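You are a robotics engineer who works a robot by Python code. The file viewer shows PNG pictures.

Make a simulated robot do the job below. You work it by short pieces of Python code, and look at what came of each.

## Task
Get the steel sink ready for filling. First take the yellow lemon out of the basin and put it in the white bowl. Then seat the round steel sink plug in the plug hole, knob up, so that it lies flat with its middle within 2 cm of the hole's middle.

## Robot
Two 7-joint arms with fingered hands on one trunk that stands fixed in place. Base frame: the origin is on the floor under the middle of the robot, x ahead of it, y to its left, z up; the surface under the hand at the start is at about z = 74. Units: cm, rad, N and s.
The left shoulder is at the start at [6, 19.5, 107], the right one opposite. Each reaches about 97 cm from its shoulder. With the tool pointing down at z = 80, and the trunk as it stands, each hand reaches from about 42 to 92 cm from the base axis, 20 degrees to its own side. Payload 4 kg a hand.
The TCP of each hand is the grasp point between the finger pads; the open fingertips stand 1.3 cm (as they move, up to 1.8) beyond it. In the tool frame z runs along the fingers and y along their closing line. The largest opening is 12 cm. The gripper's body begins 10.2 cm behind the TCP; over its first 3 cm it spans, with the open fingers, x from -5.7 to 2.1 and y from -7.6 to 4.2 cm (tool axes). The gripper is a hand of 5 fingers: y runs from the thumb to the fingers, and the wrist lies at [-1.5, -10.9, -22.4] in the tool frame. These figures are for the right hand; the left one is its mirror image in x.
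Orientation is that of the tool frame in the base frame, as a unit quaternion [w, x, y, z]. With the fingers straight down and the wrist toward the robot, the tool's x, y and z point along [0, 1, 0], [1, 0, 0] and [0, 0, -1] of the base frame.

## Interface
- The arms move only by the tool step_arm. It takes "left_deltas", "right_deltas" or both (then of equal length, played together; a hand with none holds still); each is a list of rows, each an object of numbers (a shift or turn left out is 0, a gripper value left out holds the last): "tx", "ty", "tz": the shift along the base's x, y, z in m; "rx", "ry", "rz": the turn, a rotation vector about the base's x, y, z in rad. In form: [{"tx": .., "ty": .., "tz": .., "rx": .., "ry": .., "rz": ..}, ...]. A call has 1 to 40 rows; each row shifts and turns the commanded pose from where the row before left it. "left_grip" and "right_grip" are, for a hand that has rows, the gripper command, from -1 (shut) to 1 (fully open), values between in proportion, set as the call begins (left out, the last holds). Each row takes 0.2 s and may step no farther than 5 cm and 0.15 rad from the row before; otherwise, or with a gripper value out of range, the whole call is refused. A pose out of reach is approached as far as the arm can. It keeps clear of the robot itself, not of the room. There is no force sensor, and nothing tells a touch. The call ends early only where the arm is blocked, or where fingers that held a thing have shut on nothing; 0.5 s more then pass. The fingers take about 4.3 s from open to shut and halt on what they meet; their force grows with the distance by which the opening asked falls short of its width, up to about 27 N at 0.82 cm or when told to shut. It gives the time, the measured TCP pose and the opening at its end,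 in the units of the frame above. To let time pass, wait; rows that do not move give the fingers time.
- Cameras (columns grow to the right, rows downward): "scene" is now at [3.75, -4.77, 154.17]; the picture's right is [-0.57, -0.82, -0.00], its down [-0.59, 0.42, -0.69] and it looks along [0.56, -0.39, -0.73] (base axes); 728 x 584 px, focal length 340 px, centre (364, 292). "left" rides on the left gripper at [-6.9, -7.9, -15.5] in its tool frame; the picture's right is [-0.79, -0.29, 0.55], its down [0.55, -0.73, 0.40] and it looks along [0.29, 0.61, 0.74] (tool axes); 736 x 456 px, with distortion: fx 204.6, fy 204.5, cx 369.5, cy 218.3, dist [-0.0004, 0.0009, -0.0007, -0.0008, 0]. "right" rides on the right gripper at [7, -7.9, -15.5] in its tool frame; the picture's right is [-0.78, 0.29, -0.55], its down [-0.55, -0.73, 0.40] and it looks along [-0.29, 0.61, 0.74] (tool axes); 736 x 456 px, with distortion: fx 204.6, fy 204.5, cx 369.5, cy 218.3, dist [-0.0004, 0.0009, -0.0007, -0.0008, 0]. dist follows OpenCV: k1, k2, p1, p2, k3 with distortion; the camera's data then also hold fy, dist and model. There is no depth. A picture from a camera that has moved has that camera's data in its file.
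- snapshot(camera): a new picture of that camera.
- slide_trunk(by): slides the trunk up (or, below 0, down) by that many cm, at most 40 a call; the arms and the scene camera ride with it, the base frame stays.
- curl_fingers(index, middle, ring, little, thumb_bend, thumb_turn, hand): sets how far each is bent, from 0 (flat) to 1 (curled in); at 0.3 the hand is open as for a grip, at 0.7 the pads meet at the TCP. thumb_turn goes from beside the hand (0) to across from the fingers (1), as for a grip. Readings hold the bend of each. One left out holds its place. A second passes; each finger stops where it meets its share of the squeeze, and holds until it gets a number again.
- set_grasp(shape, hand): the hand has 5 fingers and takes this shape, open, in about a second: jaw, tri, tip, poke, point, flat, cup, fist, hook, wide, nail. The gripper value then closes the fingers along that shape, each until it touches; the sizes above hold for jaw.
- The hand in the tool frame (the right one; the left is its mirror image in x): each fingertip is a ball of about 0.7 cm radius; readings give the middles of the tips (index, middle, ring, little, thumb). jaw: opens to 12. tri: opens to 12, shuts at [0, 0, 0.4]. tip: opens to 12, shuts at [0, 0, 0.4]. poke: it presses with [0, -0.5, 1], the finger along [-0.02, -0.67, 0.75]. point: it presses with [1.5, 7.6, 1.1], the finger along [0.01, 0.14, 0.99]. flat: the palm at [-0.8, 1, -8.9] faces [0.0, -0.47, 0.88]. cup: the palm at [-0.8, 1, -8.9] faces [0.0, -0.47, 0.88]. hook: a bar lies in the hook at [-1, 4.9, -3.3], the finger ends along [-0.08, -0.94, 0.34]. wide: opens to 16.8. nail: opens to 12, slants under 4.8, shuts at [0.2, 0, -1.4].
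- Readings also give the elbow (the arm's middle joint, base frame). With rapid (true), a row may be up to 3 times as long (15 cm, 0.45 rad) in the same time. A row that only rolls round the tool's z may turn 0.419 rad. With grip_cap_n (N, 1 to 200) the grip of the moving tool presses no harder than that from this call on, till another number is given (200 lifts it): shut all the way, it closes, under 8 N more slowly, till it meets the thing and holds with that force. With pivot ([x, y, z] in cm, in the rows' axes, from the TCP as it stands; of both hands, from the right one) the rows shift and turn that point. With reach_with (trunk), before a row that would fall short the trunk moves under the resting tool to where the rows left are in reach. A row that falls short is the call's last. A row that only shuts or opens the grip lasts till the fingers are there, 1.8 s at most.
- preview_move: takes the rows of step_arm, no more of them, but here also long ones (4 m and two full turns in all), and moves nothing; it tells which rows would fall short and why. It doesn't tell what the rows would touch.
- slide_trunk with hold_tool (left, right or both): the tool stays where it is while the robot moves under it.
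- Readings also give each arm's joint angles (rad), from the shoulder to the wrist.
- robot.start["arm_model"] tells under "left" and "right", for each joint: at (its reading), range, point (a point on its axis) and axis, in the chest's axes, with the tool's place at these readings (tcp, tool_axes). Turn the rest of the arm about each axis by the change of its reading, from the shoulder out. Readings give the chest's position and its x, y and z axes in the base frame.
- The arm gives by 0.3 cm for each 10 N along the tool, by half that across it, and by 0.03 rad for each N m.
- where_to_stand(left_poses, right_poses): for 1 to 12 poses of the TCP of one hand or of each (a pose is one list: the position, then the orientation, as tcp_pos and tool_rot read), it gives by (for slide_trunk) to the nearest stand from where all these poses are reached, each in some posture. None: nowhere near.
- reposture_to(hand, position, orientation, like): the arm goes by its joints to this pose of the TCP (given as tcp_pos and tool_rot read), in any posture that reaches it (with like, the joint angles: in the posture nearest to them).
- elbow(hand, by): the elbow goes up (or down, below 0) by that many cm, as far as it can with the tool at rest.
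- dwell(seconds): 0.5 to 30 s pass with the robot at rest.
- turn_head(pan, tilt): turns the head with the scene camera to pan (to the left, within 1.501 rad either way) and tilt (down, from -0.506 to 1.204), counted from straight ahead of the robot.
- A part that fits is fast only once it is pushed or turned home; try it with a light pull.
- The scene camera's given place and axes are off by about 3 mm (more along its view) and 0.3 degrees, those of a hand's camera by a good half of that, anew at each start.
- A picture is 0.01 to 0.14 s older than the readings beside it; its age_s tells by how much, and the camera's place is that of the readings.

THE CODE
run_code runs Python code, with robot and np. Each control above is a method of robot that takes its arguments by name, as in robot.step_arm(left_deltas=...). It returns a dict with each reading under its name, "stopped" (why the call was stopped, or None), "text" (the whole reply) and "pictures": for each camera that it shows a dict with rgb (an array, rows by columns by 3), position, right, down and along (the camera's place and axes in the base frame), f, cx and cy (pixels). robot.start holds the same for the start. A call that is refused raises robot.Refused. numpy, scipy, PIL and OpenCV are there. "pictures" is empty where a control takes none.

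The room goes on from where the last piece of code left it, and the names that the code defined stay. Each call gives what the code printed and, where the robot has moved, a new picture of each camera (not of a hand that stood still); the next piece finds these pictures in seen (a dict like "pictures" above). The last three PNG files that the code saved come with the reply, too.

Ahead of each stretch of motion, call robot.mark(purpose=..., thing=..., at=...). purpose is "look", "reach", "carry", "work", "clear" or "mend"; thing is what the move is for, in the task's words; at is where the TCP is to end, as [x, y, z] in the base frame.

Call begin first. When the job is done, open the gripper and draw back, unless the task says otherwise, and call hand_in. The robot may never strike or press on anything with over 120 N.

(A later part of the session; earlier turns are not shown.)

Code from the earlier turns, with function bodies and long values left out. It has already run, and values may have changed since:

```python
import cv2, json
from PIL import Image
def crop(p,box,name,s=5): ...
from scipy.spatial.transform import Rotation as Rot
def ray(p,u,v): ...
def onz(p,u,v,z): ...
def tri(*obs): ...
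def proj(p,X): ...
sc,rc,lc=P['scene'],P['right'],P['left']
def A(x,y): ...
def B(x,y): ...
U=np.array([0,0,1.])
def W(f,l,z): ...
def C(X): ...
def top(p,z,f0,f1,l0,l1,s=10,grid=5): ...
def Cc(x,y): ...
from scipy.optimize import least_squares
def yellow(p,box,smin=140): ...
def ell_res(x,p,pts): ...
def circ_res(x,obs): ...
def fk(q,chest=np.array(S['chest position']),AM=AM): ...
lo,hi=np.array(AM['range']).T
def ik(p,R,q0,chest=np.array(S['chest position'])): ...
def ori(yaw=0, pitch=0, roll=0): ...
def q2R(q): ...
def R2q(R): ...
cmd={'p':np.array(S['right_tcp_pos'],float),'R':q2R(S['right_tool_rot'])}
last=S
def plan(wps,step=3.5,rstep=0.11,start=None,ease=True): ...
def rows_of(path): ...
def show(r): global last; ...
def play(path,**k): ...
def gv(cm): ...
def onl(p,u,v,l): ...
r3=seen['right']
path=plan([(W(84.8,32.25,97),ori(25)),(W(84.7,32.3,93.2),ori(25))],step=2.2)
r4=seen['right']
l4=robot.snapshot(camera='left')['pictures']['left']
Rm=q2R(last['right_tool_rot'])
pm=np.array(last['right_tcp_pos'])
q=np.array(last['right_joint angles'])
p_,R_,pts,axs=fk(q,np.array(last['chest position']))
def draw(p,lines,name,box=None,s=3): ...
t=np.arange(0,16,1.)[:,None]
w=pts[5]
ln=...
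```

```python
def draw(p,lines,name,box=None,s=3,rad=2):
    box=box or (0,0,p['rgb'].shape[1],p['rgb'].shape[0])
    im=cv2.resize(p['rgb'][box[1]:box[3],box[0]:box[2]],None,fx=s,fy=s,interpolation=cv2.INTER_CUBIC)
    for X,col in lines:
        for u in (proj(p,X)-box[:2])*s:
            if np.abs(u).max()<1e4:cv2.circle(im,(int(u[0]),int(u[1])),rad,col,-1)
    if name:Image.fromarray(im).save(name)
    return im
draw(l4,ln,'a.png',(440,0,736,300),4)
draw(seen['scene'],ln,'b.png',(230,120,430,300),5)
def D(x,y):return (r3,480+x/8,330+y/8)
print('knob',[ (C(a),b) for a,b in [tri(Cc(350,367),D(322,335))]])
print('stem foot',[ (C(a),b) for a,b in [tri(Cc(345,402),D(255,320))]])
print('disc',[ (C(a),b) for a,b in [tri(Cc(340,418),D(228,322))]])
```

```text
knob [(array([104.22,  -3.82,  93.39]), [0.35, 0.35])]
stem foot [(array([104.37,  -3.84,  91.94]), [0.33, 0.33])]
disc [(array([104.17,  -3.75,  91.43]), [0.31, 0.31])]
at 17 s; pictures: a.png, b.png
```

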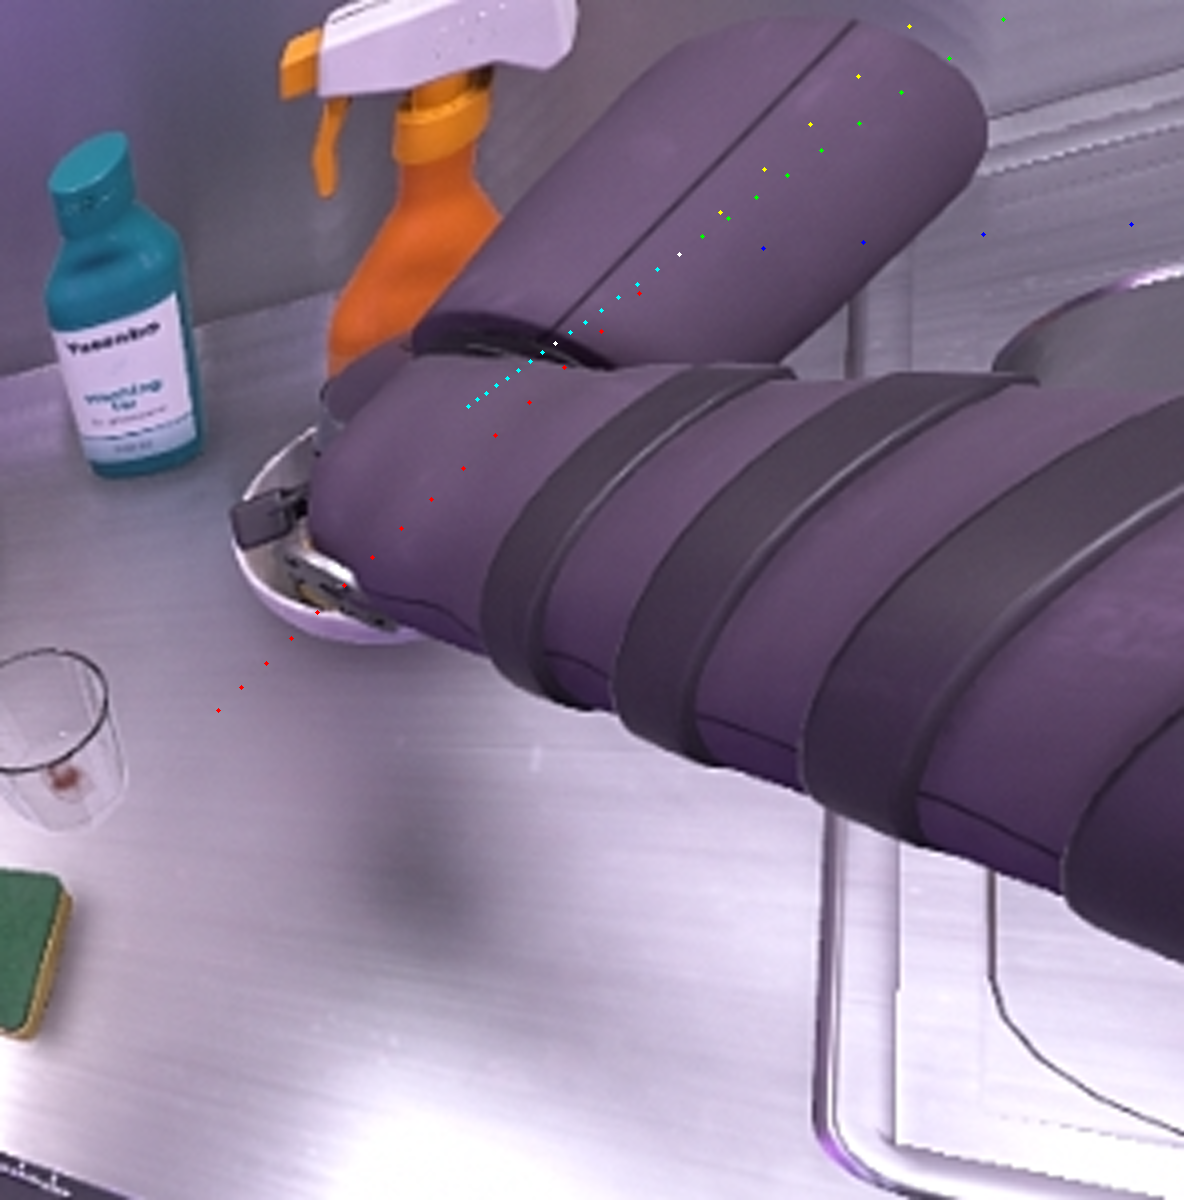

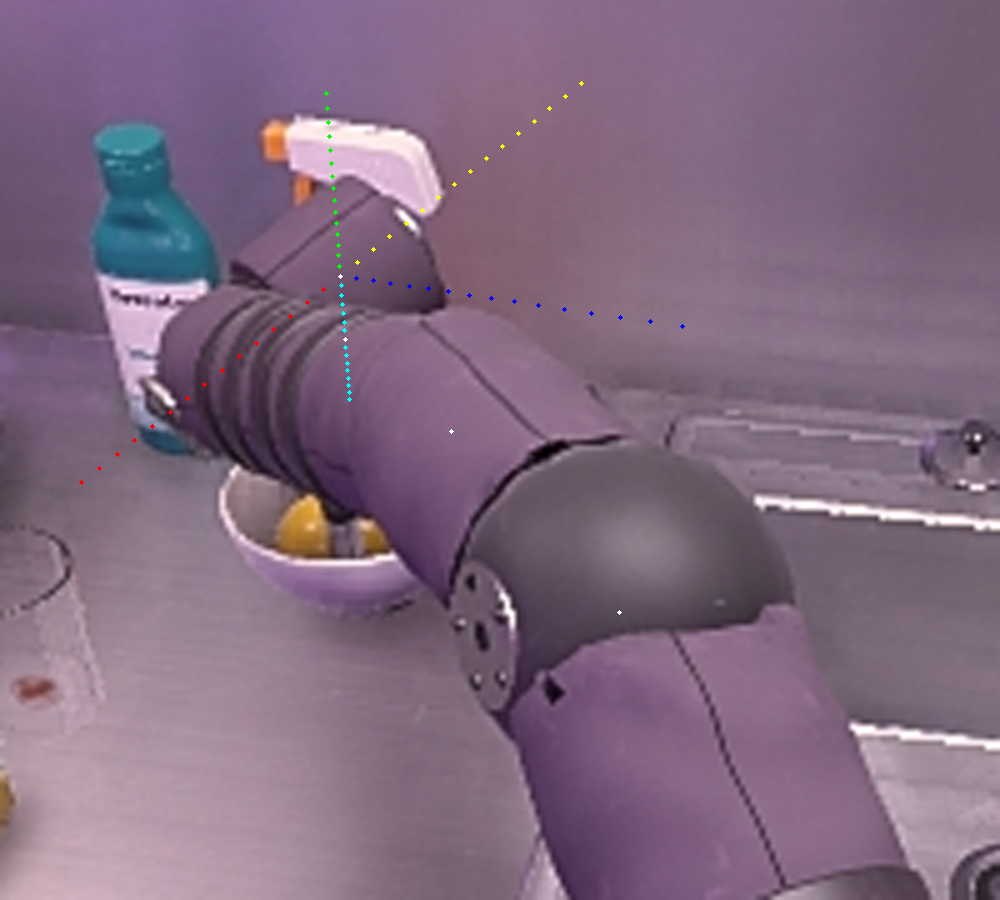

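```python
def toolpt(p,rd,u,v,x):
    R=q2R(rd['right_tool_rot']);t=np.array(rd['right_tcp_pos']);o,d=ray(p,u,v);o=R.T@(o-t);d=R.T@d;return o+d*(x-o[0])/d[0]
for n,uv,x in [('mcp',(441,178),1.2),('pip',(393,203),1.0),('dip',(372,223),.9),('th ip',(353,312),.5),('th mcp',(393,311),.5),('th cmc',(466,243),.5)]:print(n,toolpt(r4,last,*uv,x))
def seg(a,b,ra,rb,n):return np.c_[np.linspace(a,b,n),np.linspace(ra,rb,n)]
def hand(gap,curl=True):
    h=gap/2+.7;o=[]
    for i,(x,dz,xm) in enumerate([(.7,0,1.2),(-1.0,0,-.9),(-2.7,-.5,-2.8),(-4.2,-1.8,-4.6)]):
        m=[xm,3.6-.5*(i>1)-.7*(i>2),-8+dz*.4]
        if i<2 or not curl:
            pp=[x,4.0+.45*h,-3.7+dz*.7];dp=[x,1.7+.8*h,-1.1+dz];tp=[x,h,.5+dz]
        else:
            pp=[xm,2.8,-3.2+dz*.6];dp=[xm,0,-2.8+dz*.6];tp=[x,-1.6,-5+dz*.3]
        o+=[seg(m,pp,1.15,1.,4),seg(pp,dp,1.,.9,3),seg(dp,tp,.9,.7,3)]
    o+=[seg([0,-2.5,-10.5],[0,-3.2-.4*h,-5.8],1.7,1.4,4),seg([0,-3.2-.4*h,-5.8],[0,-1.5-.8*h,-2.2],1.2,1.,3),seg([0,-1.5-.8*h,-2.2],[0,-h,.4],1.,.7,3)]
    for x in (.7,-1.7,-4.1):o.append(seg([x,2.5,-9],[x,-4,-13],1.7,1.9,5))
    o.append([[7,-8.3,-16,2.5],[4,-7.5,-16,2]])
    return np.vstack(o)
aa=np.linspace(0,np.pi,25)
TAP=np.vstack([seg([103,-10.4,90.7],[103,-10.4,90.7],2.7,2.7,1),seg([103,-10.4,91],[103,-10.4,98.6],2.2,2.3,9),seg([103,-10.4,99],[103,-10.4,117],1.3,1.3,19),np.c_[92.7+10.3*np.cos(aa),-10.4+0*aa,117+10.3*np.sin(aa),1.3+0*aa],seg([82.4,-10.4,112],[82.4,-10.4,118],1.7,1.7,7),seg([103,-13,96],[103,-17,96],1.6,1.6,4),seg([103,-17,96],[103,-17,106],.6,.6,8)])
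def arm(q,chest):
    _,_,pts,ax=fk(q,chest);w=pts[5]
    return np.vstack([seg(pts[2],pts[3],6.5,6.5,6),seg(pts[3],pts[4],6.5,5.8,4),seg(pts[4],w+7*ax[5],5.5,4.8,10),seg(w+7*ax[5],w-1.8*ax[5],4.9,4.9,5),seg(w,w+8.5*ax[6],4.5,3.8,5)])
def clear(sp):
    c=C(sp[:,:3]);r=sp[:,3]
    dt=(np.linalg.norm(c[:,None]-TAP[None,:,:3],axis=2)-TAP[None,:,3]).min(1)-r
    dw=109.6-c[:,0]-r
    qq=np.abs(c[:,:2]-[79.2,-10.3])-[18-5,22.7-5]
    din=5-(np.linalg.norm(np.maximum(qq,0),axis=1)+np.minimum(qq.max(1),0))
    hz=c[:,2]-90.8
    dh=np.maximum(np.maximum(din,0),48-c[:,0])
    ds=np.where(hz>0,np.hypot(dh,hz),np.minimum(dh,c[:,2]-73.2))-r
    return np.array([dt.min(),dw.min(),ds.min()])
def handw(p,R,gap,curl=True):h=hand(gap,curl);return np.c_[p+h[:,:3]@R.T,h[:,3]]
knob=W(104.2,-3.8,93.4);chest=np.array(last['chest position']);qn=np.array(last['right_joint angles'])
for yaw in (-30,-15,0,15):
  for pitch in (10,20,30):
    for roll in (0,15,30):
        R=ori(yaw,pitch,roll);p=knob-R@[0,0,.3]
        q,e=ik(p,R,qn,chest)
        print(yaw,pitch,roll,'e %.1f'%e,q,'hand',clear(handw(p,R,4)),'jaw %.1f'%clear(handw(p,R,2,False))[0],'arm',clear(arm(q,chest)))
```

```text
mcp [ 1.2   3.11 -9.42]
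pip [ 1.    4.65 -3.89]
dip [ 0.9   3.97 -0.8 ]
th ip [ 0.5  -4.41 -2.21]
th mcp [ 0.5  -4.62 -6.52]
th cmc [  0.5   -1.94 -10.66]
-30 10 0 e 1.5 [ 0.61  1.18  0.43  0.39 -1.46  0.96  1.16] hand [-1.55  0.2   1.33] jaw -1.0 arm [ 6.56 11.25 12.78]
-30 10 15 e 4.2 [ 0.56  1.21  0.35  0.39 -1.53  1.07  1.07] hand [-0.02 -0.41  1.35] jaw -0.1 arm [ 9.63 12.2  11.81]
-30 10 30 e 6.7 [ 0.51  1.24  0.22  0.39 -1.55  1.16  0.97] hand [ 1.75 -0.96  1.41] jaw 0.8 arm [12.23 13.13  9.35]
-30 20 0 e 0.0 [ 0.35  1.18 -0.62  0.57 -0.72  0.68  1.31] hand [-1.21  0.99  0.88] jaw -1.1 arm [ 8.11 11.74 10.49]
-30 20 15 e 1.7 [ 0.51  1.24  0.12  0.39 -1.49  0.99  1.18] hand [0.31 0.29 0.92] jaw 0.1 arm [10.82 11.88  8.94]
-30 20 30 e 4.1 [ 0.48  1.27  0.05  0.39 -1.54  1.07  1.05] hand [ 2.07 -0.35  1.02] jaw 0.9 arm [12.9  12.73  6.87]
-30 30 0 e 0.0 [ 0.15  1.29 -1.17  0.84 -0.53  0.42  1.57] hand [-0.56  1.86  0.46] jaw -0.9 arm [ 9.39 13.53  6.95]
-30 30 15 e 0.0 [ 0.32  1.28 -0.75  0.53 -0.9   0.75  1.35] hand [0.77 1.1  0.51] jaw 0.3 arm [11.84 12.11  5.68]
-30 30 30 e 1.6 [ 0.45  1.31 -0.17  0.39 -1.51  0.98  1.16] hand [2.42 0.4  0.66] jaw 1.1 arm [13.17 12.41  4.07]
-15 10 0 e 0.3 [ 0.62  1.15  0.32  0.39 -1.17  0.8   0.82] hand [-1.13 -0.07  1.33] jaw -0.4 arm [ 3.96 10.45 13.47]
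-15 10 15 e 1.9 [ 0.59  1.19  0.41  0.39 -1.48  0.93  0.83] hand [ 0.19 -0.39  1.35] jaw 0.3 arm [ 7.64 11.16 12.58]
-15 10 30 e 3.6 [ 0.53  1.23  0.24  0.39 -1.53  1.    0.78] hand [ 1.77 -0.67  1.41] jaw 1.1 arm [11.22 12.    9.83]
-15 20 0 e 0.0 [ 0.28  1.07 -0.76  0.82 -0.5   0.32  1.04] hand [-1.15  0.81  0.88] jaw -0.4 arm [ 3.26 12.45 12.23]
-15 20 15 e 0.0 [ 0.34  1.15 -0.63  0.63 -0.76  0.57  0.99] hand [0.28 0.44 0.92] jaw 0.2 arm [ 8.05 11.58 10.32]
-15 20 30 e 0.7 [ 0.48  1.26 -0.04  0.39 -1.41  0.87  0.88] hand [1.89 0.11 1.02] jaw 1.1 arm [11.49 11.43  7.59]
-15 30 0 e 0.0 [ 0.11  1.28 -1.27  0.97 -0.1   0.07  1.09] hand [-1.17  1.77  0.46] jaw -0.7 arm [ 3.54 14.46  9.1 ]
-15 30 15 e 0.0 [ 0.12  1.32 -1.27  0.91 -0.39  0.21  1.16] hand [0.5  1.39 0.51] jaw 0.2 arm [ 7.65 13.72  7.5 ]
-15 30 30 e 0.0 [ 0.16  1.3  -1.13  0.82 -0.76  0.39  1.19] hand [2.02 1.03 0.66] jaw 1.2 arm [11.83 13.    5.67]
0 10 0 e 0.1 [ 0.65  1.11  0.3   0.39 -0.86  0.69  0.4 ] hand [-1.13 -0.04  1.33] jaw -0.5 arm [ 1.65 10.15 13.48]
0 10 15 e 0.3 [ 0.6   1.16  0.32  0.39 -1.21  0.77  0.5 ] hand [ 0.06 -0.04  1.35] jaw 1.0 arm [ 5.03 10.38 13.35]
0 10 30 e 0.8 [ 0.55  1.21  0.23  0.39 -1.41  0.83  0.54] hand [ 1.55 -0.04  1.41] jaw 1.7 arm [ 9.16 10.93 11.05]
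0 20 0 e 0.0 [ 0.42  0.94 -0.43  0.89 -0.49  0.18  0.62] hand [-1.15  0.87  0.88] jaw -0.5 arm [-0.89 12.43 12.22]
0 20 15 e 0.0 [ 0.29  1.05 -0.7   0.87 -0.58  0.23  0.71] hand [-0.01  0.87  0.92] jaw 0.8 arm [ 3.13 12.43 12.17]
0 20 30 e 0.0 [ 0.23  1.15 -0.86  0.83 -0.73  0.31  0.8 ] hand [1.41 0.87 1.02] jaw 1.6 arm [ 7.72 12.43  9.23]
0 30 0 e 0.0 [ 0.23  1.02 -0.83  1.04 -0.11 -0.13  0.55] hand [-1.21  1.86  0.46] jaw -0.2 arm [-1.39 14.51 10.92]
0 30 15 e 0.0 [ 0.12  1.19 -1.13  1.01 -0.11 -0.07  0.61] hand [0.06 1.86 0.51] jaw 0.7 arm [ 1.81 14.51 10.08]
0 30 30 e 0.0 [ 0.62  0.88 -0.06  1.12 -2.31  0.51  1.7 ] hand [1.32 1.86 0.66] jaw 1.5 arm [ 5.15 14.5  10.28]
15 10 0 e 0.5 [ 0.8   1.16  1.01  0.39 -1.24  0.77  0.03] hand [-1.1  -0.15  1.33] jaw -1.1 arm [-0.58  9.94 13.37]
15 10 15 e 0.0 [ 0.59  1.07  0.09  0.48 -0.68  0.6   0.06] hand [0.24 0.18 1.35] jaw 1.9 arm [ 2.04 10.38 13.41]
15 10 30 e 0.0 [ 0.42  1.05 -0.34  0.69 -0.78  0.45  0.3 ] hand [1.51 0.51 1.41] jaw 2.5 arm [ 5.3  11.3  12.46]
15 20 0 e 0.0 [ 0.75  0.9   0.24  0.81 -0.53  0.27  0.04] hand [-1.37  0.73  0.88] jaw -1.0 arm [-1.69 11.68 12.06]
15 20 15 e 0.0 [ 0.48  0.9  -0.28  0.95 -0.66  0.11  0.32] hand [-0.19  1.11  0.92] jaw 1.6 arm [-0.98 12.56 12.2 ]
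15 20 30 e 0.0 [ 0.22  1.05 -0.83  0.99 -0.52  0.02  0.4 ] hand [1.12 1.48 1.02] jaw 2.3 arm [ 2.28 13.4  11.55]
15 30 0 e 0.0 [ 0.62  0.83 -0.14  1.09 -0.69 -0.19  0.45] hand [-1.49  1.69  0.46] jaw -1.0 arm [-1.64 13.69 10.61]
15 30 15 e 0.0 [ 0.35  0.92 -0.58  1.1  -0.4  -0.23  0.26] hand [-0.48  1.91  0.51] jaw 1.4 arm [-2.13 14.43 10.9 ]
15 30 30 e 0.0 [ 0.16  1.09 -0.96  1.1  -0.17 -0.26  0.16] hand [0.77 2.13 0.66] jaw 2.0 arm [ 0.5  15.14 10.56]
at 17 s; pictures: none, as the robot has not moved
```

```python
R=cmd['R'];p0=cmd['p']
path=[(p0+U*dz,R) for dz in (0,.4,.9,1.5,2.3,3.5,5.3)]
path+=plan([(W(84.2,31.5,101.5),ori(25)),(W(82.5,27.5,104),ori(24,3,5))],start=path[-1],step=2.6,ease=False)[1:]
r=play(path,right_grip=gv(7.2))
r=robot.set_grasp(shape='tip',hand='right');show(r)
```

```text
t 19.9 stopped None tcp [ 82.27  27.68 104.1 ] cmd [ 82.5  27.5 104. ] roterr 0.003 gap 7.17
 q [-0.115, 0.684, -0.26, 1.201, -0.665, 0.644, 0.595] elbow [ 40.45   3.37 131.25] chest [0.3, -0.05, 106.98]
 bend [0.46, 0.46, 0.46, 0.46, 0.45, 1.0] tips [[0.59, 4.26, 0.42], [-1.09, 4.34, 0.53], [-2.67, 4.36, 0.18], [-4.16, 4.54, -1.45], [-0.05, -4.45, 0.42]]
t 20.8 stopped None tcp [ 82.26  27.67 104.1 ] cmd [ 82.5  27.5 104. ] roterr 0.004 gap 11.29
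 q [-0.113, 0.684, -0.258, 1.199, -0.665, 0.646, 0.593] elbow [ 40.45   3.37 131.25] chest [0.29, -0.04, 106.99]
 bend [0.3, 0.91, 0.92, 0.92, 0.35, 0.98] tips [[-0.04, 6.77, 0.49], [-0.75, -0.8, -5.27], [-2.37, -1.09, -5.84], [-3.84, -1.21, -6.67], [0.03, -6.61, 0.18]]
at 21 s; pictures: scene, right
```

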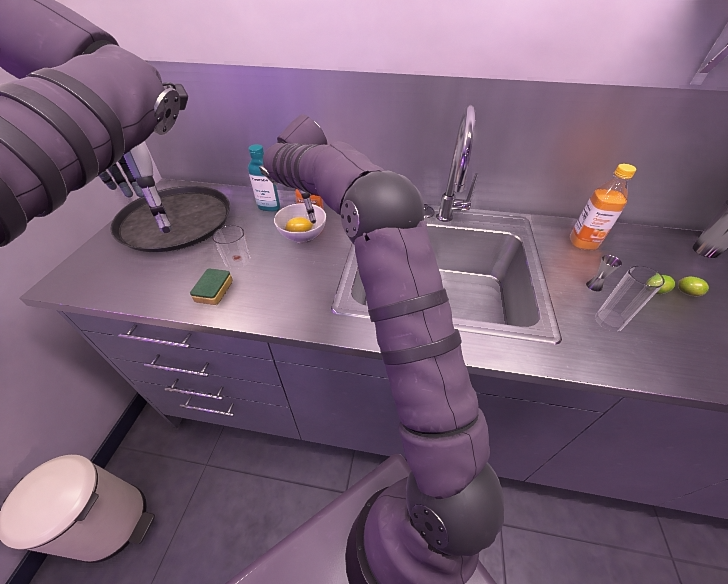

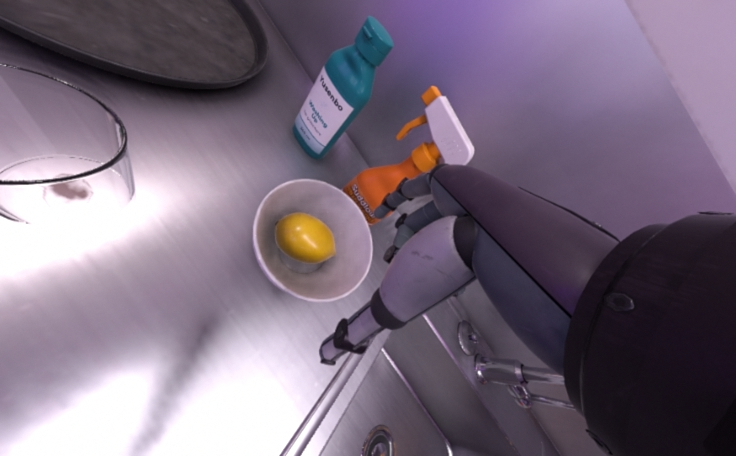

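```python
r5=seen['right'];crop(r5,(440,305,590,425),'a.png',7);crop(r5,(355,150,475,280),'b.png',7)
for n,uv,x in [('pip',(404,224),-.9),('dip',(392,253),-.8),('i pip',(404,187),.8),('i dip',(388,200),.3)]:print(n,toolpt(r5,last,*uv,x))
def hand(gap,curl=True):
    h=gap/2+.7;o=[]
    m=[1.0,3.1,-9];pp=[.6,3.9+.35*h,-3.9];dp=[.3,1.5+.78*h,-1.1];tp=[0,h,.45]
    o+=[seg(m,pp,1.2,1.,4),seg(pp,dp,1.,.9,3),seg(dp,tp,.9,.7,3)]
    for xm,tp,dz in [(-1.0,[-.75,-.8,-5.3],0),(-2.9,[-2.4,-1.1,-5.8],-.5),(-4.7,[-3.85,-1.2,-6.7],-1.4)]:
        m=[xm,3.2+dz*.5,-9+dz*.5];pp=[xm*.95,3+dz*.6,-3.6+dz];dp=[xm*.9,0,-3.2+dz]
        o+=[seg(m,pp,1.15,1.,4),seg(pp,dp,1.,.9,3),seg(dp,tp,.9,.7,3)]
    o+=[seg([0,-2.2,-10.5],[0,-3.0-.4*h,-6.3],1.7,1.4,4),seg([0,-3.0-.4*h,-6.3],[0,-1.6-.8*h,-2.2],1.2,1.,3),seg([0,-1.6-.8*h,-2.2],[0,-h,.4],1.,.7,3)]
    for x in (.7,-1.7,-4.1):o.append(seg([x,2.2,-9.5],[x,-4,-13],1.7,1.9,5))
    o.append([[7,-8.3,-16,2.5],[4,-7.5,-16,2]])
    return np.vstack(o)
chest=np.array(last['chest position']);qn=np.array(last['right_joint angles'])
seat=W(82.5,-10.25,75.9)
for yaw in (5,15,25):
  for pitch in (8,14,20):
    for roll in (20,28,36):
        R=ori(yaw,pitch,roll);p=knob-R@[0,0,.3]
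        q,e=ik(p,R,qn,chest)
        R2=ori(0,pitch,roll);p2=seat-R2@[0,0,.3];q2,e2=ik(p2,R2,q,chest)
        print(yaw,pitch,roll,'e %.1f'%e,q,'hand',clear(handw(p,R,3.6)),'arm %.1f'%clear(arm(q,chest))[0],'| e %.1f'%e2,q2,clear(arm(q2,chest))[[0,2]])
```

```text
pip [-0.9   3.74 -3.6 ]
dip [-0.8   0.8  -3.09]
i pip [ 0.8   6.36 -4.74]
i dip [ 0.3   7.33 -1.41]
5 8 20 e 0.5 [ 0.61  1.17  0.4   0.4  -1.29  0.79  0.39] hand [1.17 0.46 1.48] arm 5.6 | e 0.0 [-0.11  1.21 -1.1   1.73 -0.03 -0.24  0.52] [13.73 -0.3 ]
5 8 28 e 0.6 [ 0.57  1.19  0.28  0.4  -1.35  0.8   0.43] hand [2.04 0.52 1.51] arm 7.8 | e 0.0 [ 1.13  0.82  0.5   1.84 -2.42  0.98  1.7 ] [15.74 -2.38]
5 8 36 e 0.7 [ 0.53  1.22  0.17  0.4  -1.4   0.82  0.46] hand [2.92 0.56 1.54] arm 10.1 | e 0.0 [ 0.93  0.81  0.3   1.82 -2.35  1.02  1.7 ] [17.44 -2.41]
5 14 20 e 0.0 [ 0.43  1.02 -0.34  0.73 -0.79  0.43  0.54] hand [1.02 1.   1.24] arm 4.5 | e 0.0 [-0.13  1.26 -1.12  1.78  0.11 -0.39  0.45] [16.17 -2.38]
5 14 28 e 0.0 [ 0.37  1.07 -0.46  0.73 -0.87  0.45  0.6 ] hand [1.9  1.06 1.28] arm 6.8 | e 0.0 [-0.2   1.48 -1.26  1.76  0.07 -0.32  0.62] [17.21 -4.11]
5 14 36 e 0.0 [ 0.33  1.12 -0.55  0.72 -0.95  0.49  0.65] hand [2.78 1.11 1.33] arm 9.2 | e 0.0 [-0.24  1.66 -1.37  1.75  0.01 -0.25  0.77] [18.89 -5.03]
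5 20 20 e 0.0 [ 0.27  1.03 -0.72  0.94 -0.68  0.15  0.7 ] hand [0.91 1.58 1.01] arm 3.1 | e 0.0 [-0.15  1.37 -1.18  1.83  0.16 -0.54  0.53] [18.52 -4.71]
5 20 28 e 0.0 [ 0.21  1.1  -0.88  0.93 -0.71  0.17  0.75] hand [1.77 1.64 1.06] arm 5.4 | e 0.0 [-0.22  1.59 -1.31  1.81  0.15 -0.46  0.67] [19.37 -4.96]
5 20 36 e 0.0 [ 0.17  1.18 -1.    0.93 -0.76  0.19  0.81] hand [2.64 1.69 1.13] arm 7.9 | e 0.0 [-0.25  1.79 -1.43  1.79  0.1  -0.38  0.82] [20.76 -5.19]
15 8 20 e 0.1 [ 0.58  1.1   0.13  0.46 -0.86  0.65  0.12] hand [1.21 0.97 1.48] arm 3.6 | e 0.0 [-0.09  1.16 -1.06  1.7   0.15 -0.21  0.29] [13.99  0.96]
15 8 28 e 0.0 [ 0.49  1.07 -0.15  0.59 -0.84  0.56  0.24] hand [2.01 1.12 1.51] arm 5.4 | e 0.0 [-0.17  1.36 -1.2   1.69  0.08 -0.16  0.48] [15.2  -1.38]
15 8 36 e 0.0 [ 0.41  1.09 -0.35  0.67 -0.91  0.51  0.36] hand [2.84 1.26 1.54] arm 7.6 | e 0.0 [-0.21  1.54 -1.3   1.68 -0.04 -0.1   0.69] [17.13 -4.03]
15 14 20 e 0.0 [ 0.5   0.95 -0.19  0.82 -0.77  0.32  0.31] hand [0.94 1.52 1.24] arm 1.8 | e 0.0 [-0.11  1.2  -1.07  1.76  0.21 -0.37  0.28] [16.38 -1.42]
15 14 28 e 0.0 [ 0.38  0.98 -0.45  0.88 -0.85  0.26  0.46] hand [1.76 1.68 1.28] arm 3.7 | e 0.0 [-0.2   1.45 -1.25  1.76  0.12 -0.31  0.55] [17.25 -3.87]
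15 14 36 e 0.0 [ 0.27  1.05 -0.71  0.92 -0.87  0.21  0.58] hand [2.6  1.83 1.33] arm 5.9 | e 0.0 [-0.24  1.66 -1.37  1.75  0.02 -0.25  0.75] [18.89 -5.03]
15 20 20 e 0.0 [ 0.38  0.93 -0.49  1.   -0.72  0.05  0.46] hand [0.7  2.09 1.01] arm 0.0 | e 0.0 [-0.12  1.26 -1.09  1.81  0.26 -0.53  0.31] [18.79 -3.88]
15 20 28 e 0.0 [ 0.24  1.02 -0.79  1.01 -0.61  0.    0.48] hand [1.52 2.2  1.06] arm 1.9 | e 0.0 [-0.2   1.5  -1.24  1.79  0.27 -0.44  0.46] [19.52 -4.96]
15 20 36 e 0.0 [ 0.63  0.86 -0.05  1.1  -2.16  0.34  1.34] hand [2.37 2.27 1.13] arm 3.7 | e 0.0 [ 0.79  0.77  0.    1.9  -2.67  1.01  2.07] [18.68 -4.9 ]
25 8 20 e 0.0 [ 0.63  1.05  0.22  0.52 -0.73  0.59 -0.16] hand [1.36 1.58 1.48] arm 1.8 | e 0.0 [-0.07  1.13 -1.02  1.67  0.3  -0.18  0.11] [14.25  2.06]
25 8 28 e 0.0 [ 0.54  0.98 -0.06  0.73 -0.79  0.43  0.03] hand [2.04 1.83 1.51] arm 2.8 | e 0.0 [-0.16  1.35 -1.19  1.67  0.16 -0.14  0.39] [15.28 -0.93]
25 8 36 e 0.0 [ 0.41  0.98 -0.35  0.86 -0.91  0.31  0.26] hand [2.48 2.05 1.54] arm 4.6 | e 0.0 [-0.21  1.53 -1.3   1.68 -0.02 -0.1   0.67] [17.13 -3.96]
25 14 20 e 0.0 [ 0.65  0.91  0.11  0.83 -0.74  0.31 -0.04] hand [0.99 2.12 1.24] arm -0.1 | e 0.0 [-0.06  1.1  -0.97  1.72  0.4  -0.35 -0.01] [16.83  0.53]
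25 14 28 e 0.0 [ 0.5   0.9  -0.22  0.95 -0.87  0.17  0.22] hand [1.7  2.32 1.28] arm 0.9 | e 0.0 [-0.19  1.41 -1.21  1.74  0.22 -0.3   0.4 ] [17.36 -3.24]
25 14 36 e 0.0 [ 0.29  0.98 -0.66  1.01 -0.8   0.03  0.36] hand [2.29 2.42 1.33] arm 2.5 | e 0.0 [-0.24  1.63 -1.34  1.73  0.11 -0.23  0.63] [18.89 -4.96]
25 20 20 e 0.0 [ 0.65  0.84  0.    1.02 -0.92  0.06  0.21] hand [0.62 2.48 1.01] arm -1.8 | e 0.0 [-0.03  1.08 -0.91  1.78  0.42 -0.53 -0.07] [19.36 -1.47]
25 20 28 e 0.0 [ 0.38  0.9  -0.49  1.07 -0.77 -0.09  0.29] hand [1.36 2.6  1.06] arm -1.1 | e 0.0 [-0.19  1.43 -1.19  1.77  0.35 -0.44  0.29] [19.67 -4.55]
25 20 36 e 0.0 [ 0.22  1.01 -0.81  1.09 -0.54 -0.16  0.21] hand [2.11 2.7  1.13] arm 0.4 | e 0.0 [-0.24  1.63 -1.31  1.74  0.39 -0.34  0.36] [20.91 -5.03]
at 21 s; pictures: a.png, b.png
```

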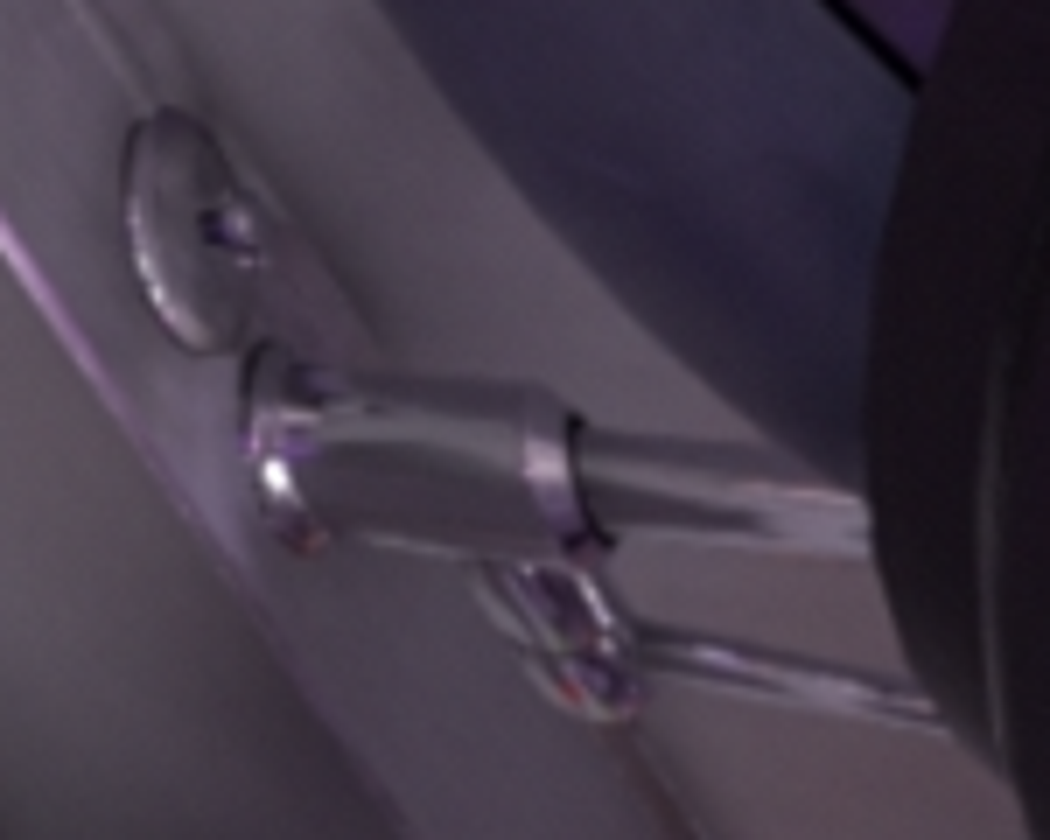

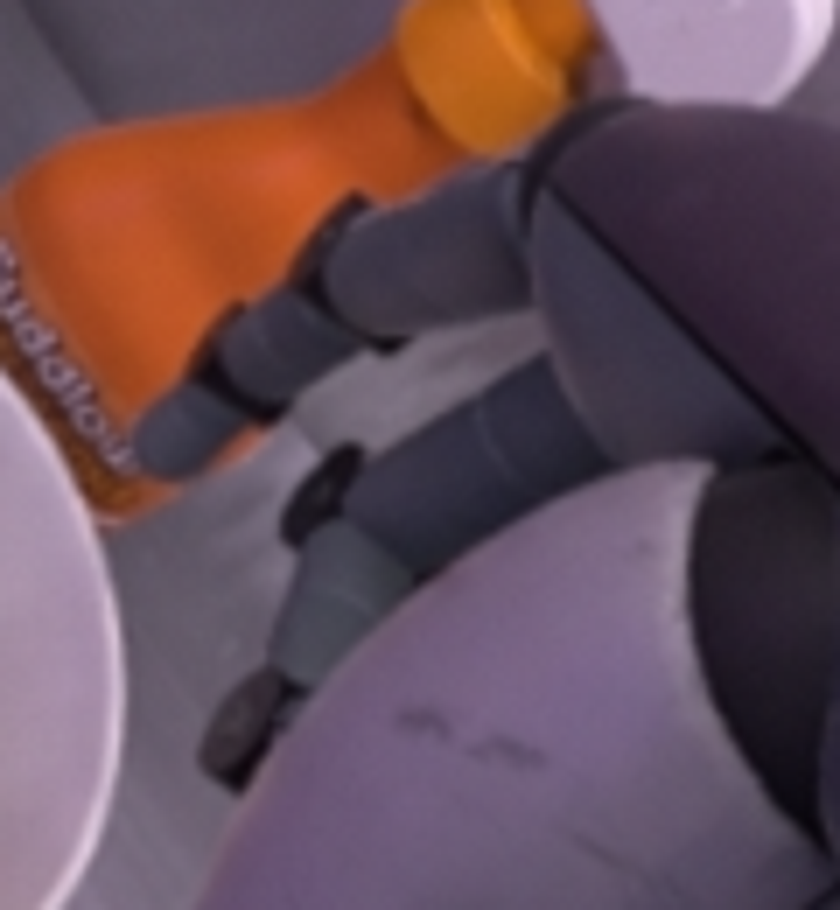

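```python
def ik3(p,R,q0,chest,q3,w=20):
    def f(q):
        a,b,_,_=fk(q,chest);return np.r_[a-p,30*Rot.from_matrix(b@R.T).as_rotvec(),w*(q[2]-q3),0.2*(q-q0)]
    r=least_squares(f,np.clip(q0,lo+.02,hi-.02),bounds=(lo+.01,hi-.01));return r.x,np.linalg.norm(r.fun[:6])
for dz in (0,9):
  ch=chest+U*dz
  for yaw in (-60,-45,-30,-15,0,20,40,60):
    R2=ori(yaw,12,24);p2=seat-R2@[0,0,.3]
    for q3 in (-.7,-.2,.3):
        q2,e2=ik3(p2,R2,np.array([.5,.8,q3,1.6,-.8,.3,.6]),ch,q3)
        print(dz,yaw,'e %.1f'%e2,q2,clear(arm(q2,ch))[[0,2]],'hand %.1f'%clear(handw(p2,R2,3.6))[2],'elb',C(fk(q2,ch)[2][3]),'w',C(fk(q2,ch)[2][5]))
```

```text
0 -60 e 0.0 [ 0.17  1.21 -0.7   1.16 -0.69  1.04  1.68] [16.23 -1.44] hand 1.4 elb [ 49.27   5.97 113.53] w [80.65  6.4  94.71]
0 -60 e 0.0 [ 0.42  1.05 -0.2   1.23 -1.17  1.23  1.87] [16.49 -0.72] hand 1.4 elb [ 51.5   -1.62 115.65] w [80.65  6.4  94.71]
0 -60 e 0.0 [ 0.72  1.05  0.3   1.24 -1.55  1.47  1.93] [14.15 -0.47] hand 1.4 elb [ 52.85  -8.74 113.54] w [80.65  6.4  94.71]
0 -45 e 0.0 [ 0.11  1.08 -0.7   1.46 -1.02  0.77  1.81] [16.38  1.55] hand 1.4 elb [ 48.09   5.72 118.1 ] w [76.41  5.35 94.71]
0 -45 e 0.0 [ 0.43  0.93 -0.2   1.49 -1.45  1.04  1.94] [16.58  2.21] hand 1.4 elb [ 50.65  -3.47 119.51] w [76.41  5.35 94.71]
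0 -45 e 0.0 [ 0.77  0.95  0.3   1.49 -1.74  1.32  1.94] [14.82  2.17] hand 1.4 elb [ 52.06 -11.37 116.7 ] w [76.4   5.35 94.71]
0 -30 e 0.0 [ 0.12  0.96 -0.7   1.7  -1.54  0.59  2.08] [16.75  0.58] hand 1.4 elb [ 47.6    3.37 121.78] w [72.58  3.24 94.71]
0 -30 e 0.0 [ 0.47  0.83 -0.2   1.69 -1.78  0.9   2.04] [16.69  0.6 ] hand 1.4 elb [ 49.88  -6.03 122.17] w [72.58  3.24 94.71]
0 -30 e 0.0 [ 0.84  0.86  0.3   1.68 -1.98  1.17  1.94] [15.87  0.43] hand 1.4 elb [ 51.05 -14.09 118.98] w [72.58  3.24 94.71]
0 -15 e 0.0 [ 0.19  0.85 -0.7   1.82 -2.16  0.51  2.39] [17.26 -0.4 ] hand 1.4 elb [ 47.63  -0.33 124.26] w [69.43  0.22 94.71]
0 -15 e 0.0 [ 0.55  0.75 -0.2   1.82 -2.17  0.78  2.14] [16.83 -1.48] hand 1.4 elb [ 49.19  -9.08 123.9 ] w [69.43  0.21 94.71]
0 -15 e 0.0 [ 0.93  0.79  0.3   1.81 -2.25  1.02  1.94] [16.51 -1.89] hand 1.4 elb [ 49.89 -16.95 120.58] w [69.42  0.21 94.71]
0 0 e 0.0 [ 0.28  0.78 -0.7   1.84 -2.77  0.48  2.69] [15.91  0.96] hand 1.4 elb [ 47.75  -3.88 125.51] w [67.16 -3.52 94.71]
0 0 e 0.0 [ 0.65  0.69 -0.2   1.87 -2.6   0.67  2.27] [17.01 -1.73] hand 1.4 elb [ 48.52 -12.21 124.87] w [67.16 -3.52 94.71]
0 0 e 0.0 [ 1.04  0.74  0.3   1.88 -2.56  0.85  1.96] [16.51 -3.1 ] hand 1.4 elb [ 48.6  -19.81 121.62] w [67.16 -3.53 94.71]
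0 20 e 0.0 [ 0.16  0.86 -0.7   1.83  0.03 -0.54 -0.26] [16.9  -0.71] hand 1.4 elb [ 47.35   0.7  124.18] w [65.79 -9.18 94.71]
0 20 e 0.0 [ 0.53  0.69 -0.2   1.77  0.34 -0.49 -0.9 ] [14.71  0.5 ] hand 1.4 elb [ 48.    -9.3  125.93] w [65.78 -9.19 94.71]
0 20 e 2.3 [ 1.14  0.71  0.32  1.85 -2.85  0.59  1.91] [15.04 -1.56] hand 1.4 elb [ 47.33 -22.18 122.33] w [67.12 -7.25 95.74]
0 40 e 0.0 [ 0.29  0.82 -0.7   1.9  -0.56 -0.75 -0.08] [16.56 -2.94] hand 1.4 elb [ 48.39  -3.36 124.27] w [ 66.43 -14.96  94.71]
0 40 e 0.0 [ 0.65  0.66 -0.2   1.88 -0.44 -0.55 -0.48] [16.82 -0.45] hand 1.4 elb [ 47.83 -12.44 125.96] w [ 66.43 -14.96  94.71]
0 40 e 0.0 [ 1.03  0.64  0.3   1.84 -0.19 -0.39 -0.95] [15.06  1.44] hand 1.4 elb [ 46.85 -19.7  124.89] w [ 66.43 -14.97  94.71]
0 60 e 0.0 [ 0.45  0.81 -0.7   1.84 -1.06 -0.94 -0.  ] [16.42 -2.39] hand 1.4 elb [ 49.53  -7.42 123.14] w [ 69.01 -20.17  94.71]
0 60 e 0.0 [ 0.81  0.67 -0.2   1.84 -1.15 -0.67 -0.17] [16.69 -1.81] hand 1.4 elb [ 48.03 -16.16 124.64] w [ 69.01 -20.17  94.71]
0 60 e 0.0 [ 1.19  0.66  0.3   1.85 -1.18 -0.43 -0.34] [16.98 -0.98] hand 1.4 elb [ 46.21 -23.32 123.4 ] w [ 69.01 -20.17  94.71]
9 -60 e 0.0 [ 0.26  1.42 -0.7   0.97 -0.64  1.02  1.71] [16.27 -1.33] hand 1.4 elb [ 49.98   5.82 114.61] w [80.64  6.4  94.71]
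9 -60 e 0.0 [ 0.48  1.26 -0.2   1.06 -1.19  1.19  1.91] [16.31 -0.56] hand 1.4 elb [ 52.38  -0.82 117.11] w [80.65  6.4  94.71]
9 -60 e 0.0 [ 0.74  1.26  0.3   1.08 -1.62  1.43  1.96] [13.81 -0.35] hand 1.4 elb [ 53.4   -7.62 115.14] w [80.65  6.4  94.71]
9 -45 e 0.0 [ 0.19  1.29 -0.7   1.32 -0.99  0.72  1.88] [16.48  1.88] hand 1.4 elb [ 49.4    6.67 119.55] w [76.41  5.35 94.71]
9 -45 e 0.0 [ 0.49  1.13 -0.2   1.36 -1.49  1.01  2.03] [16.17  2.63] hand 1.4 elb [ 52.35  -2.53 121.46] w [76.41  5.35 94.71]
9 -45 e 0.0 [ 0.81  1.15  0.3   1.35 -1.84  1.3   1.99] [14.    2.46] hand 1.4 elb [ 53.35 -10.78 118.43] w [76.41  5.35 94.71]
9 -30 e 0.0 [ 0.19  1.17 -0.7   1.57 -1.58  0.55  2.23] [17.01  0.82] hand 1.4 elb [ 49.58   4.91 123.43] w [72.58  3.24 94.71]
9 -30 e 0.0 [ 0.53  1.03 -0.2   1.57 -1.86  0.89  2.15] [15.87  0.69] hand 1.4 elb [ 52.23  -5.09 124.22] w [72.58  3.24 94.71]
9 -30 e 0.0 [ 0.88  1.07  0.3   1.55 -2.1   1.18  2.01] [14.73  0.6 ] hand 1.4 elb [ 52.88 -13.91 120.55] w [72.58  3.24 94.71]
9 -15 e 0.0 [ 0.26  1.07 -0.7   1.69 -2.24  0.51  2.59] [16.3   0.75] hand 1.4 elb [ 50.23   1.55 125.94] w [69.43  0.22 94.71]
9 -15 e 0.0 [ 0.61  0.96 -0.2   1.69 -2.27  0.8   2.27] [15.58 -1.  ] hand 1.4 elb [ 52.04  -8.22 125.88] w [69.43  0.22 94.71]
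9 -15 e 0.0 [ 0.98  1.01  0.3   1.67 -2.39  1.05  2.01] [15.91 -1.81] hand 1.4 elb [ 52.1  -17.15 121.9 ] w [69.42  0.21 94.71]
9 0 e 0.0 [ 0.18  1.15 -0.7   1.49  0.87 -0.4  -0.66] [16.95  1.51] hand 1.4 elb [ 49.32   4.96 124.38] w [67.15 -3.54 94.71]
9 0 e 0.0 [ 0.7   0.91 -0.2   1.74 -2.69  0.72  2.38] [15.44 -1.05] hand 1.4 elb [ 51.73 -11.48 126.76] w [67.16 -3.52 94.71]
9 0 e 0.0 [ 1.08  0.97  0.3   1.74 -2.69  0.91  2.01] [16.58 -2.95] hand 1.4 elb [ 51.05 -20.36 122.74] w [67.16 -3.53 94.71]
9 20 e 0.0 [ 0.22  1.12 -0.7   1.7   0.05 -0.64 -0.15] [16.7  -1.44] hand 1.4 elb [ 49.93   3.36 124.65] w [65.79 -9.18 94.71]
9 20 e 0.0 [ 0.58  0.91 -0.2   1.67  0.23 -0.6  -0.77] [14.36  0.73] hand 1.4 elb [ 51.44  -7.77 127.7 ] w [65.79 -9.18 94.71]
9 20 e 3.7 [ 1.14  0.94  0.32  1.7  -2.85  0.66  1.85] [14.02 -0.68] hand 1.4 elb [ 50.18 -22.14 123.72] w [68.16 -6.2  96.44]
9 40 e 0.0 [ 0.35  1.08 -0.7   1.77 -0.46 -0.87 -0.06] [16.53 -3.03] hand 1.4 elb [ 51.29  -0.86 124.73] w [ 66.43 -14.96  94.71]
9 40 e 0.0 [ 0.69  0.88 -0.2   1.76 -0.42 -0.66 -0.5 ] [15.42 -0.3 ] hand 1.4 elb [ 51.41 -11.43 127.72] w [ 66.43 -14.96  94.71]
9 40 e 0.0 [ 1.06  0.86  0.3   1.73 -0.25 -0.49 -0.99] [14.13  1.38] hand 1.4 elb [ 50.02 -20.28 126.68] w [ 66.43 -14.96  94.71]
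9 60 e 0.0 [ 0.5   1.06 -0.7   1.7  -0.91 -1.04 -0.05] [15.84 -2.26] hand 1.4 elb [ 52.35  -5.52 123.93] w [ 69.01 -20.17  94.71]
9 60 e 0.0 [ 0.84  0.89 -0.2   1.72 -1.05 -0.74 -0.28] [16.42 -1.28] hand 1.4 elb [ 51.3  -15.51 126.57] w [ 69.01 -20.17  94.71]
9 60 e 0.0 [ 1.2   0.88  0.3   1.72 -1.1  -0.46 -0.51] [17.28  0.05] hand 1.4 elb [ 48.99 -23.92 125.31] w [ 69.01 -20.17  94.71]
at 21 s; pictures: none, as the robot has not moved
```

```python
Rg=ori(10,13,24);pg=knob-Rg@[0,0,.3]
pre=pg+W(-3,3.5,4.5)
path=plan([(W(88,15,102.5),ori(18,9,16)),(pre,Rg)],step=3.2)
def check(path,gap,q3s=(-.6,-.2,.3),every=2):
    ch=np.array(last['chest position'])
    qs={a:np.array(last['right_joint angles']) for a in q3s}
    for i,(p,R) in enumerate(path):
        o=[]
        for a in q3s:
            qs[a],e=ik3(p,R,qs[a],ch,a,w=3);o.append(np.r_[e,clear(arm(qs[a],ch))[[0,2]]].round(1))
        if i%every==0 or i==len(path)-1:print(i,C(p).round(1),'hand',clear(handw(p,R,gap)).round(1),'arm',*o,qs[q3s[1]])
full=path+plan([(pg,Rg)],start=path[-1],step=2)[1:]
check(full,4)
pv=robot.preview_move(right_deltas=rows_of(full));print(pv['text'])
```

```text
0 [ 82.5  27.5 104. ] hand [29.8 22.3 12. ] arm [ 0.  28.  24.7] [ 0.  28.3 24.7] [ 0.  28.3 24.7] [-0.07  0.68 -0.2   1.2  -0.72  0.65  0.62]
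2 [ 83.6  24.3 103.7] hand [27.1 21.3 11.6] arm [ 0.  26.  24.2] [ 0.  26.4 24.2] [ 0.  26.7 24.2] [-0.04  0.63 -0.2   1.31 -0.87  0.6   0.72]
4 [ 86.   18.6 103.1] hand [22.5 19.1 10.8] arm [ 0.  22.3 23.1] [ 0.  22.7 23.1] [ 0.  22.9 23. ] [ 0.04  0.58 -0.2   1.42 -1.12  0.54  0.88]
6 [ 88.9  13.5 102.2] hand [18.1 16.3  9.9] arm [ 0.  18.3 21.5] [ 0.  18.6 21.2] [ 0.  18.6 21.1] [ 0.13  0.57 -0.2   1.45 -1.29  0.51  0.97]
8 [ 92.4   8.7 101.1] hand [14.4 12.9  9.8] arm [ 0.  14.2 19.4] [ 0.  14.5 19.2] [ 0.  14.5 19.2] [ 0.22  0.6  -0.2   1.41 -1.38  0.47  1.01]
10 [96.4  4.1 99.8] hand [11.4  8.9  8. ] arm [ 0.  10.  17.6] [ 0.  10.4 17.6] [ 0.  10.4 17.6] [ 0.31  0.68 -0.2   1.29 -1.38  0.45  0.96]
12 [100.3   0.5  98.5] hand [7. 5. 6.] arm [ 0.   6.9 16.7] [ 0.   7.4 16.5] [ 0.   7.5 16.5] [ 0.38  0.79 -0.2   1.08 -1.24  0.44  0.8 ]
14 [101.4  -0.5  97.8] hand [5.8 3.9 5.4] arm [ 0.   6.2 16.3] [ 0.   6.7 16. ] [ 0.   6.9 16.1] [ 0.4   0.84 -0.2   1.01 -1.18  0.45  0.73]
16 [102.6  -1.9  95.9] hand [3.9 2.6 3.5] arm [ 0.   5.1 15.1] [ 0.   5.6 14.7] [ 0.   5.8 14.8] [ 0.44  0.89 -0.2   0.93 -1.13  0.43  0.67]
18 [103.9  -3.4  94. ] hand [1.8 1.4 1.6] arm [ 0.   4.2 13. ] [ 0.   4.7 13. ] [ 0.   4.9 13. ] [ 0.48  0.97 -0.2   0.83 -1.04  0.42  0.58]
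19 [104.1  -3.7  93.7] hand [1.4 1.1 1.3] arm [ 0.   4.  12.6] [ 0.   4.6 12.6] [ 0.   4.8 12.6] [ 0.48  0.98 -0.2   0.8  -1.02  0.42  0.55]
every row is in reach
right fingertips at the last pose, as now bent (base frame): [[76.9, -79.2, 94.7], [70.4, -73.6, 98.7], [69.2, -74.3, 99.9], [68.5, -74.8, 101.1], [65.5, -72.6, 92.3]]
at 21 s; pictures: scene
```

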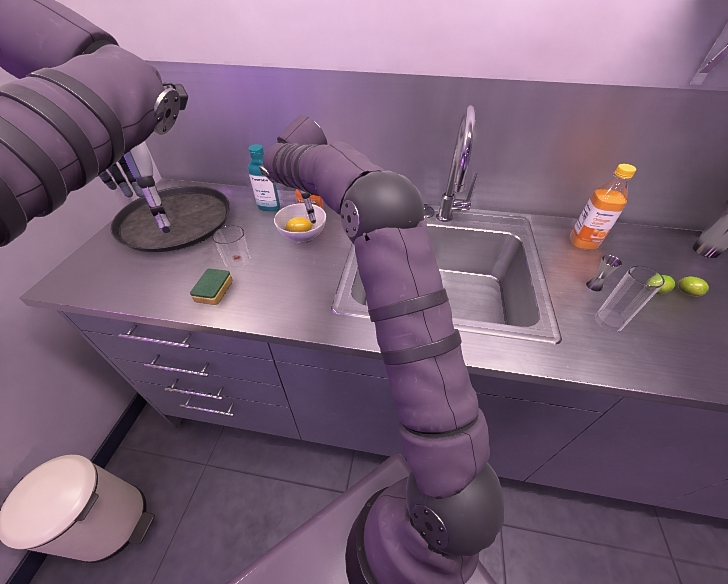

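```python
robot.mark(purpose='reach',thing='round steel sink plug',at=pg.tolist())
r=play(path,right_grip=gv(3.8))
```

```text
t 23.9 stopped None tcp [100.81  -0.2   98.44] cmd [101.11  -0.19  98.17] roterr 0.003 gap 3.71
 q [0.248, 0.859, -0.471, 0.998, -0.85, 0.391, 0.574] elbow [ 48.29  -0.86 123.43] chest [0.32, -0.17, 106.99]
 bend [0.57, 0.93, 0.95, 0.96, 0.57, 1.0] tips [[-0.04, 2.6, 0.52], [-0.87, -0.72, -5.64], [-2.44, -0.93, -6.62], [-3.73, -1.05, -7.32], [0.11, -2.73, 0.41]]
at 24 s; pictures: scene, right
```

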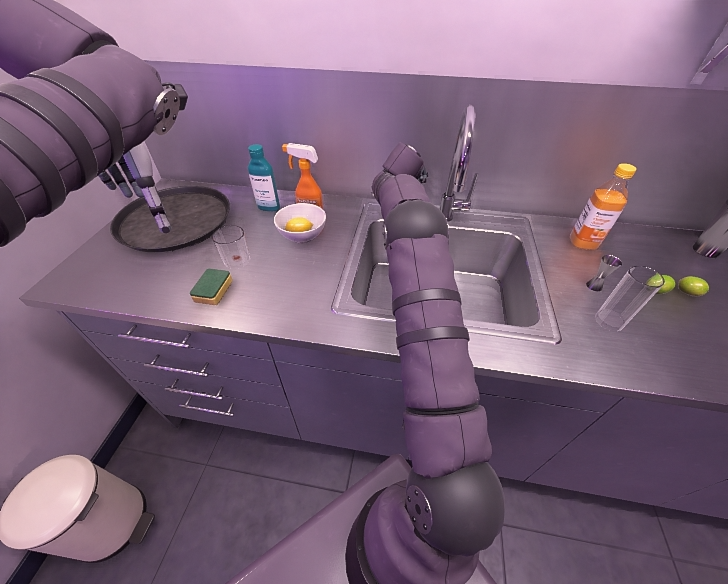

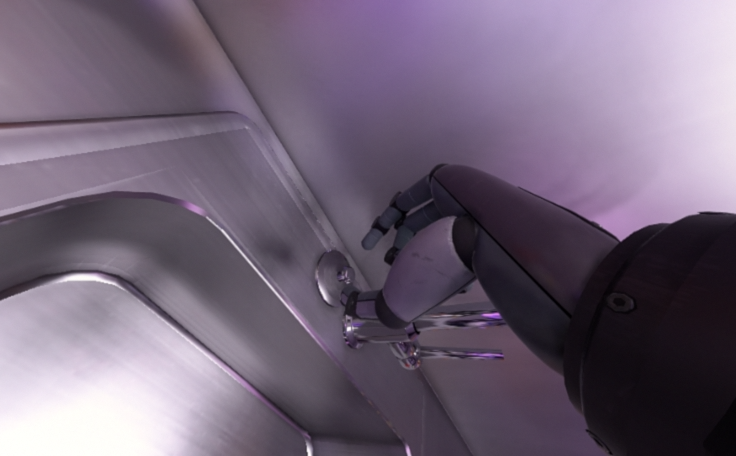

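```python
def avg(cam,n=6):
    ps=[robot.snapshot(camera=cam)['pictures'][cam] for _ in range(n)]
    p=dict(ps[-1]);p['rgb']=np.mean([x['rgb'] for x in ps],0).round().astype(np.uint8);return p
def bright(p,g=1.8):
    q=dict(p);q['rgb']=np.clip(p['rgb']*g,0,255).astype(np.uint8);return q
r6=avg('right');rd6=last
crop(bright(r6),(305,220,395,320),'a.png',10)
l6=avg('left');Image.fromarray(l6['rgb']).save('b.png')
Rm=q2R(last['right_tool_rot']);pm=np.array(last['right_tcp_pos'])
print((proj(r6,pm+np.array(last['right_fingertips'])@Rm.T)-[305,220])*10,(proj(r6,knob)-[305,220])*10)
```

```text
[[ 625.35  244.91]
 [1065.15  430.73]
 [1335.57  538.67]
 [1555.78  627.3 ]
 [ 426.04  757.28]] [[423.03 567.61]]
at 24 s; pictures: a.png, b.png
```

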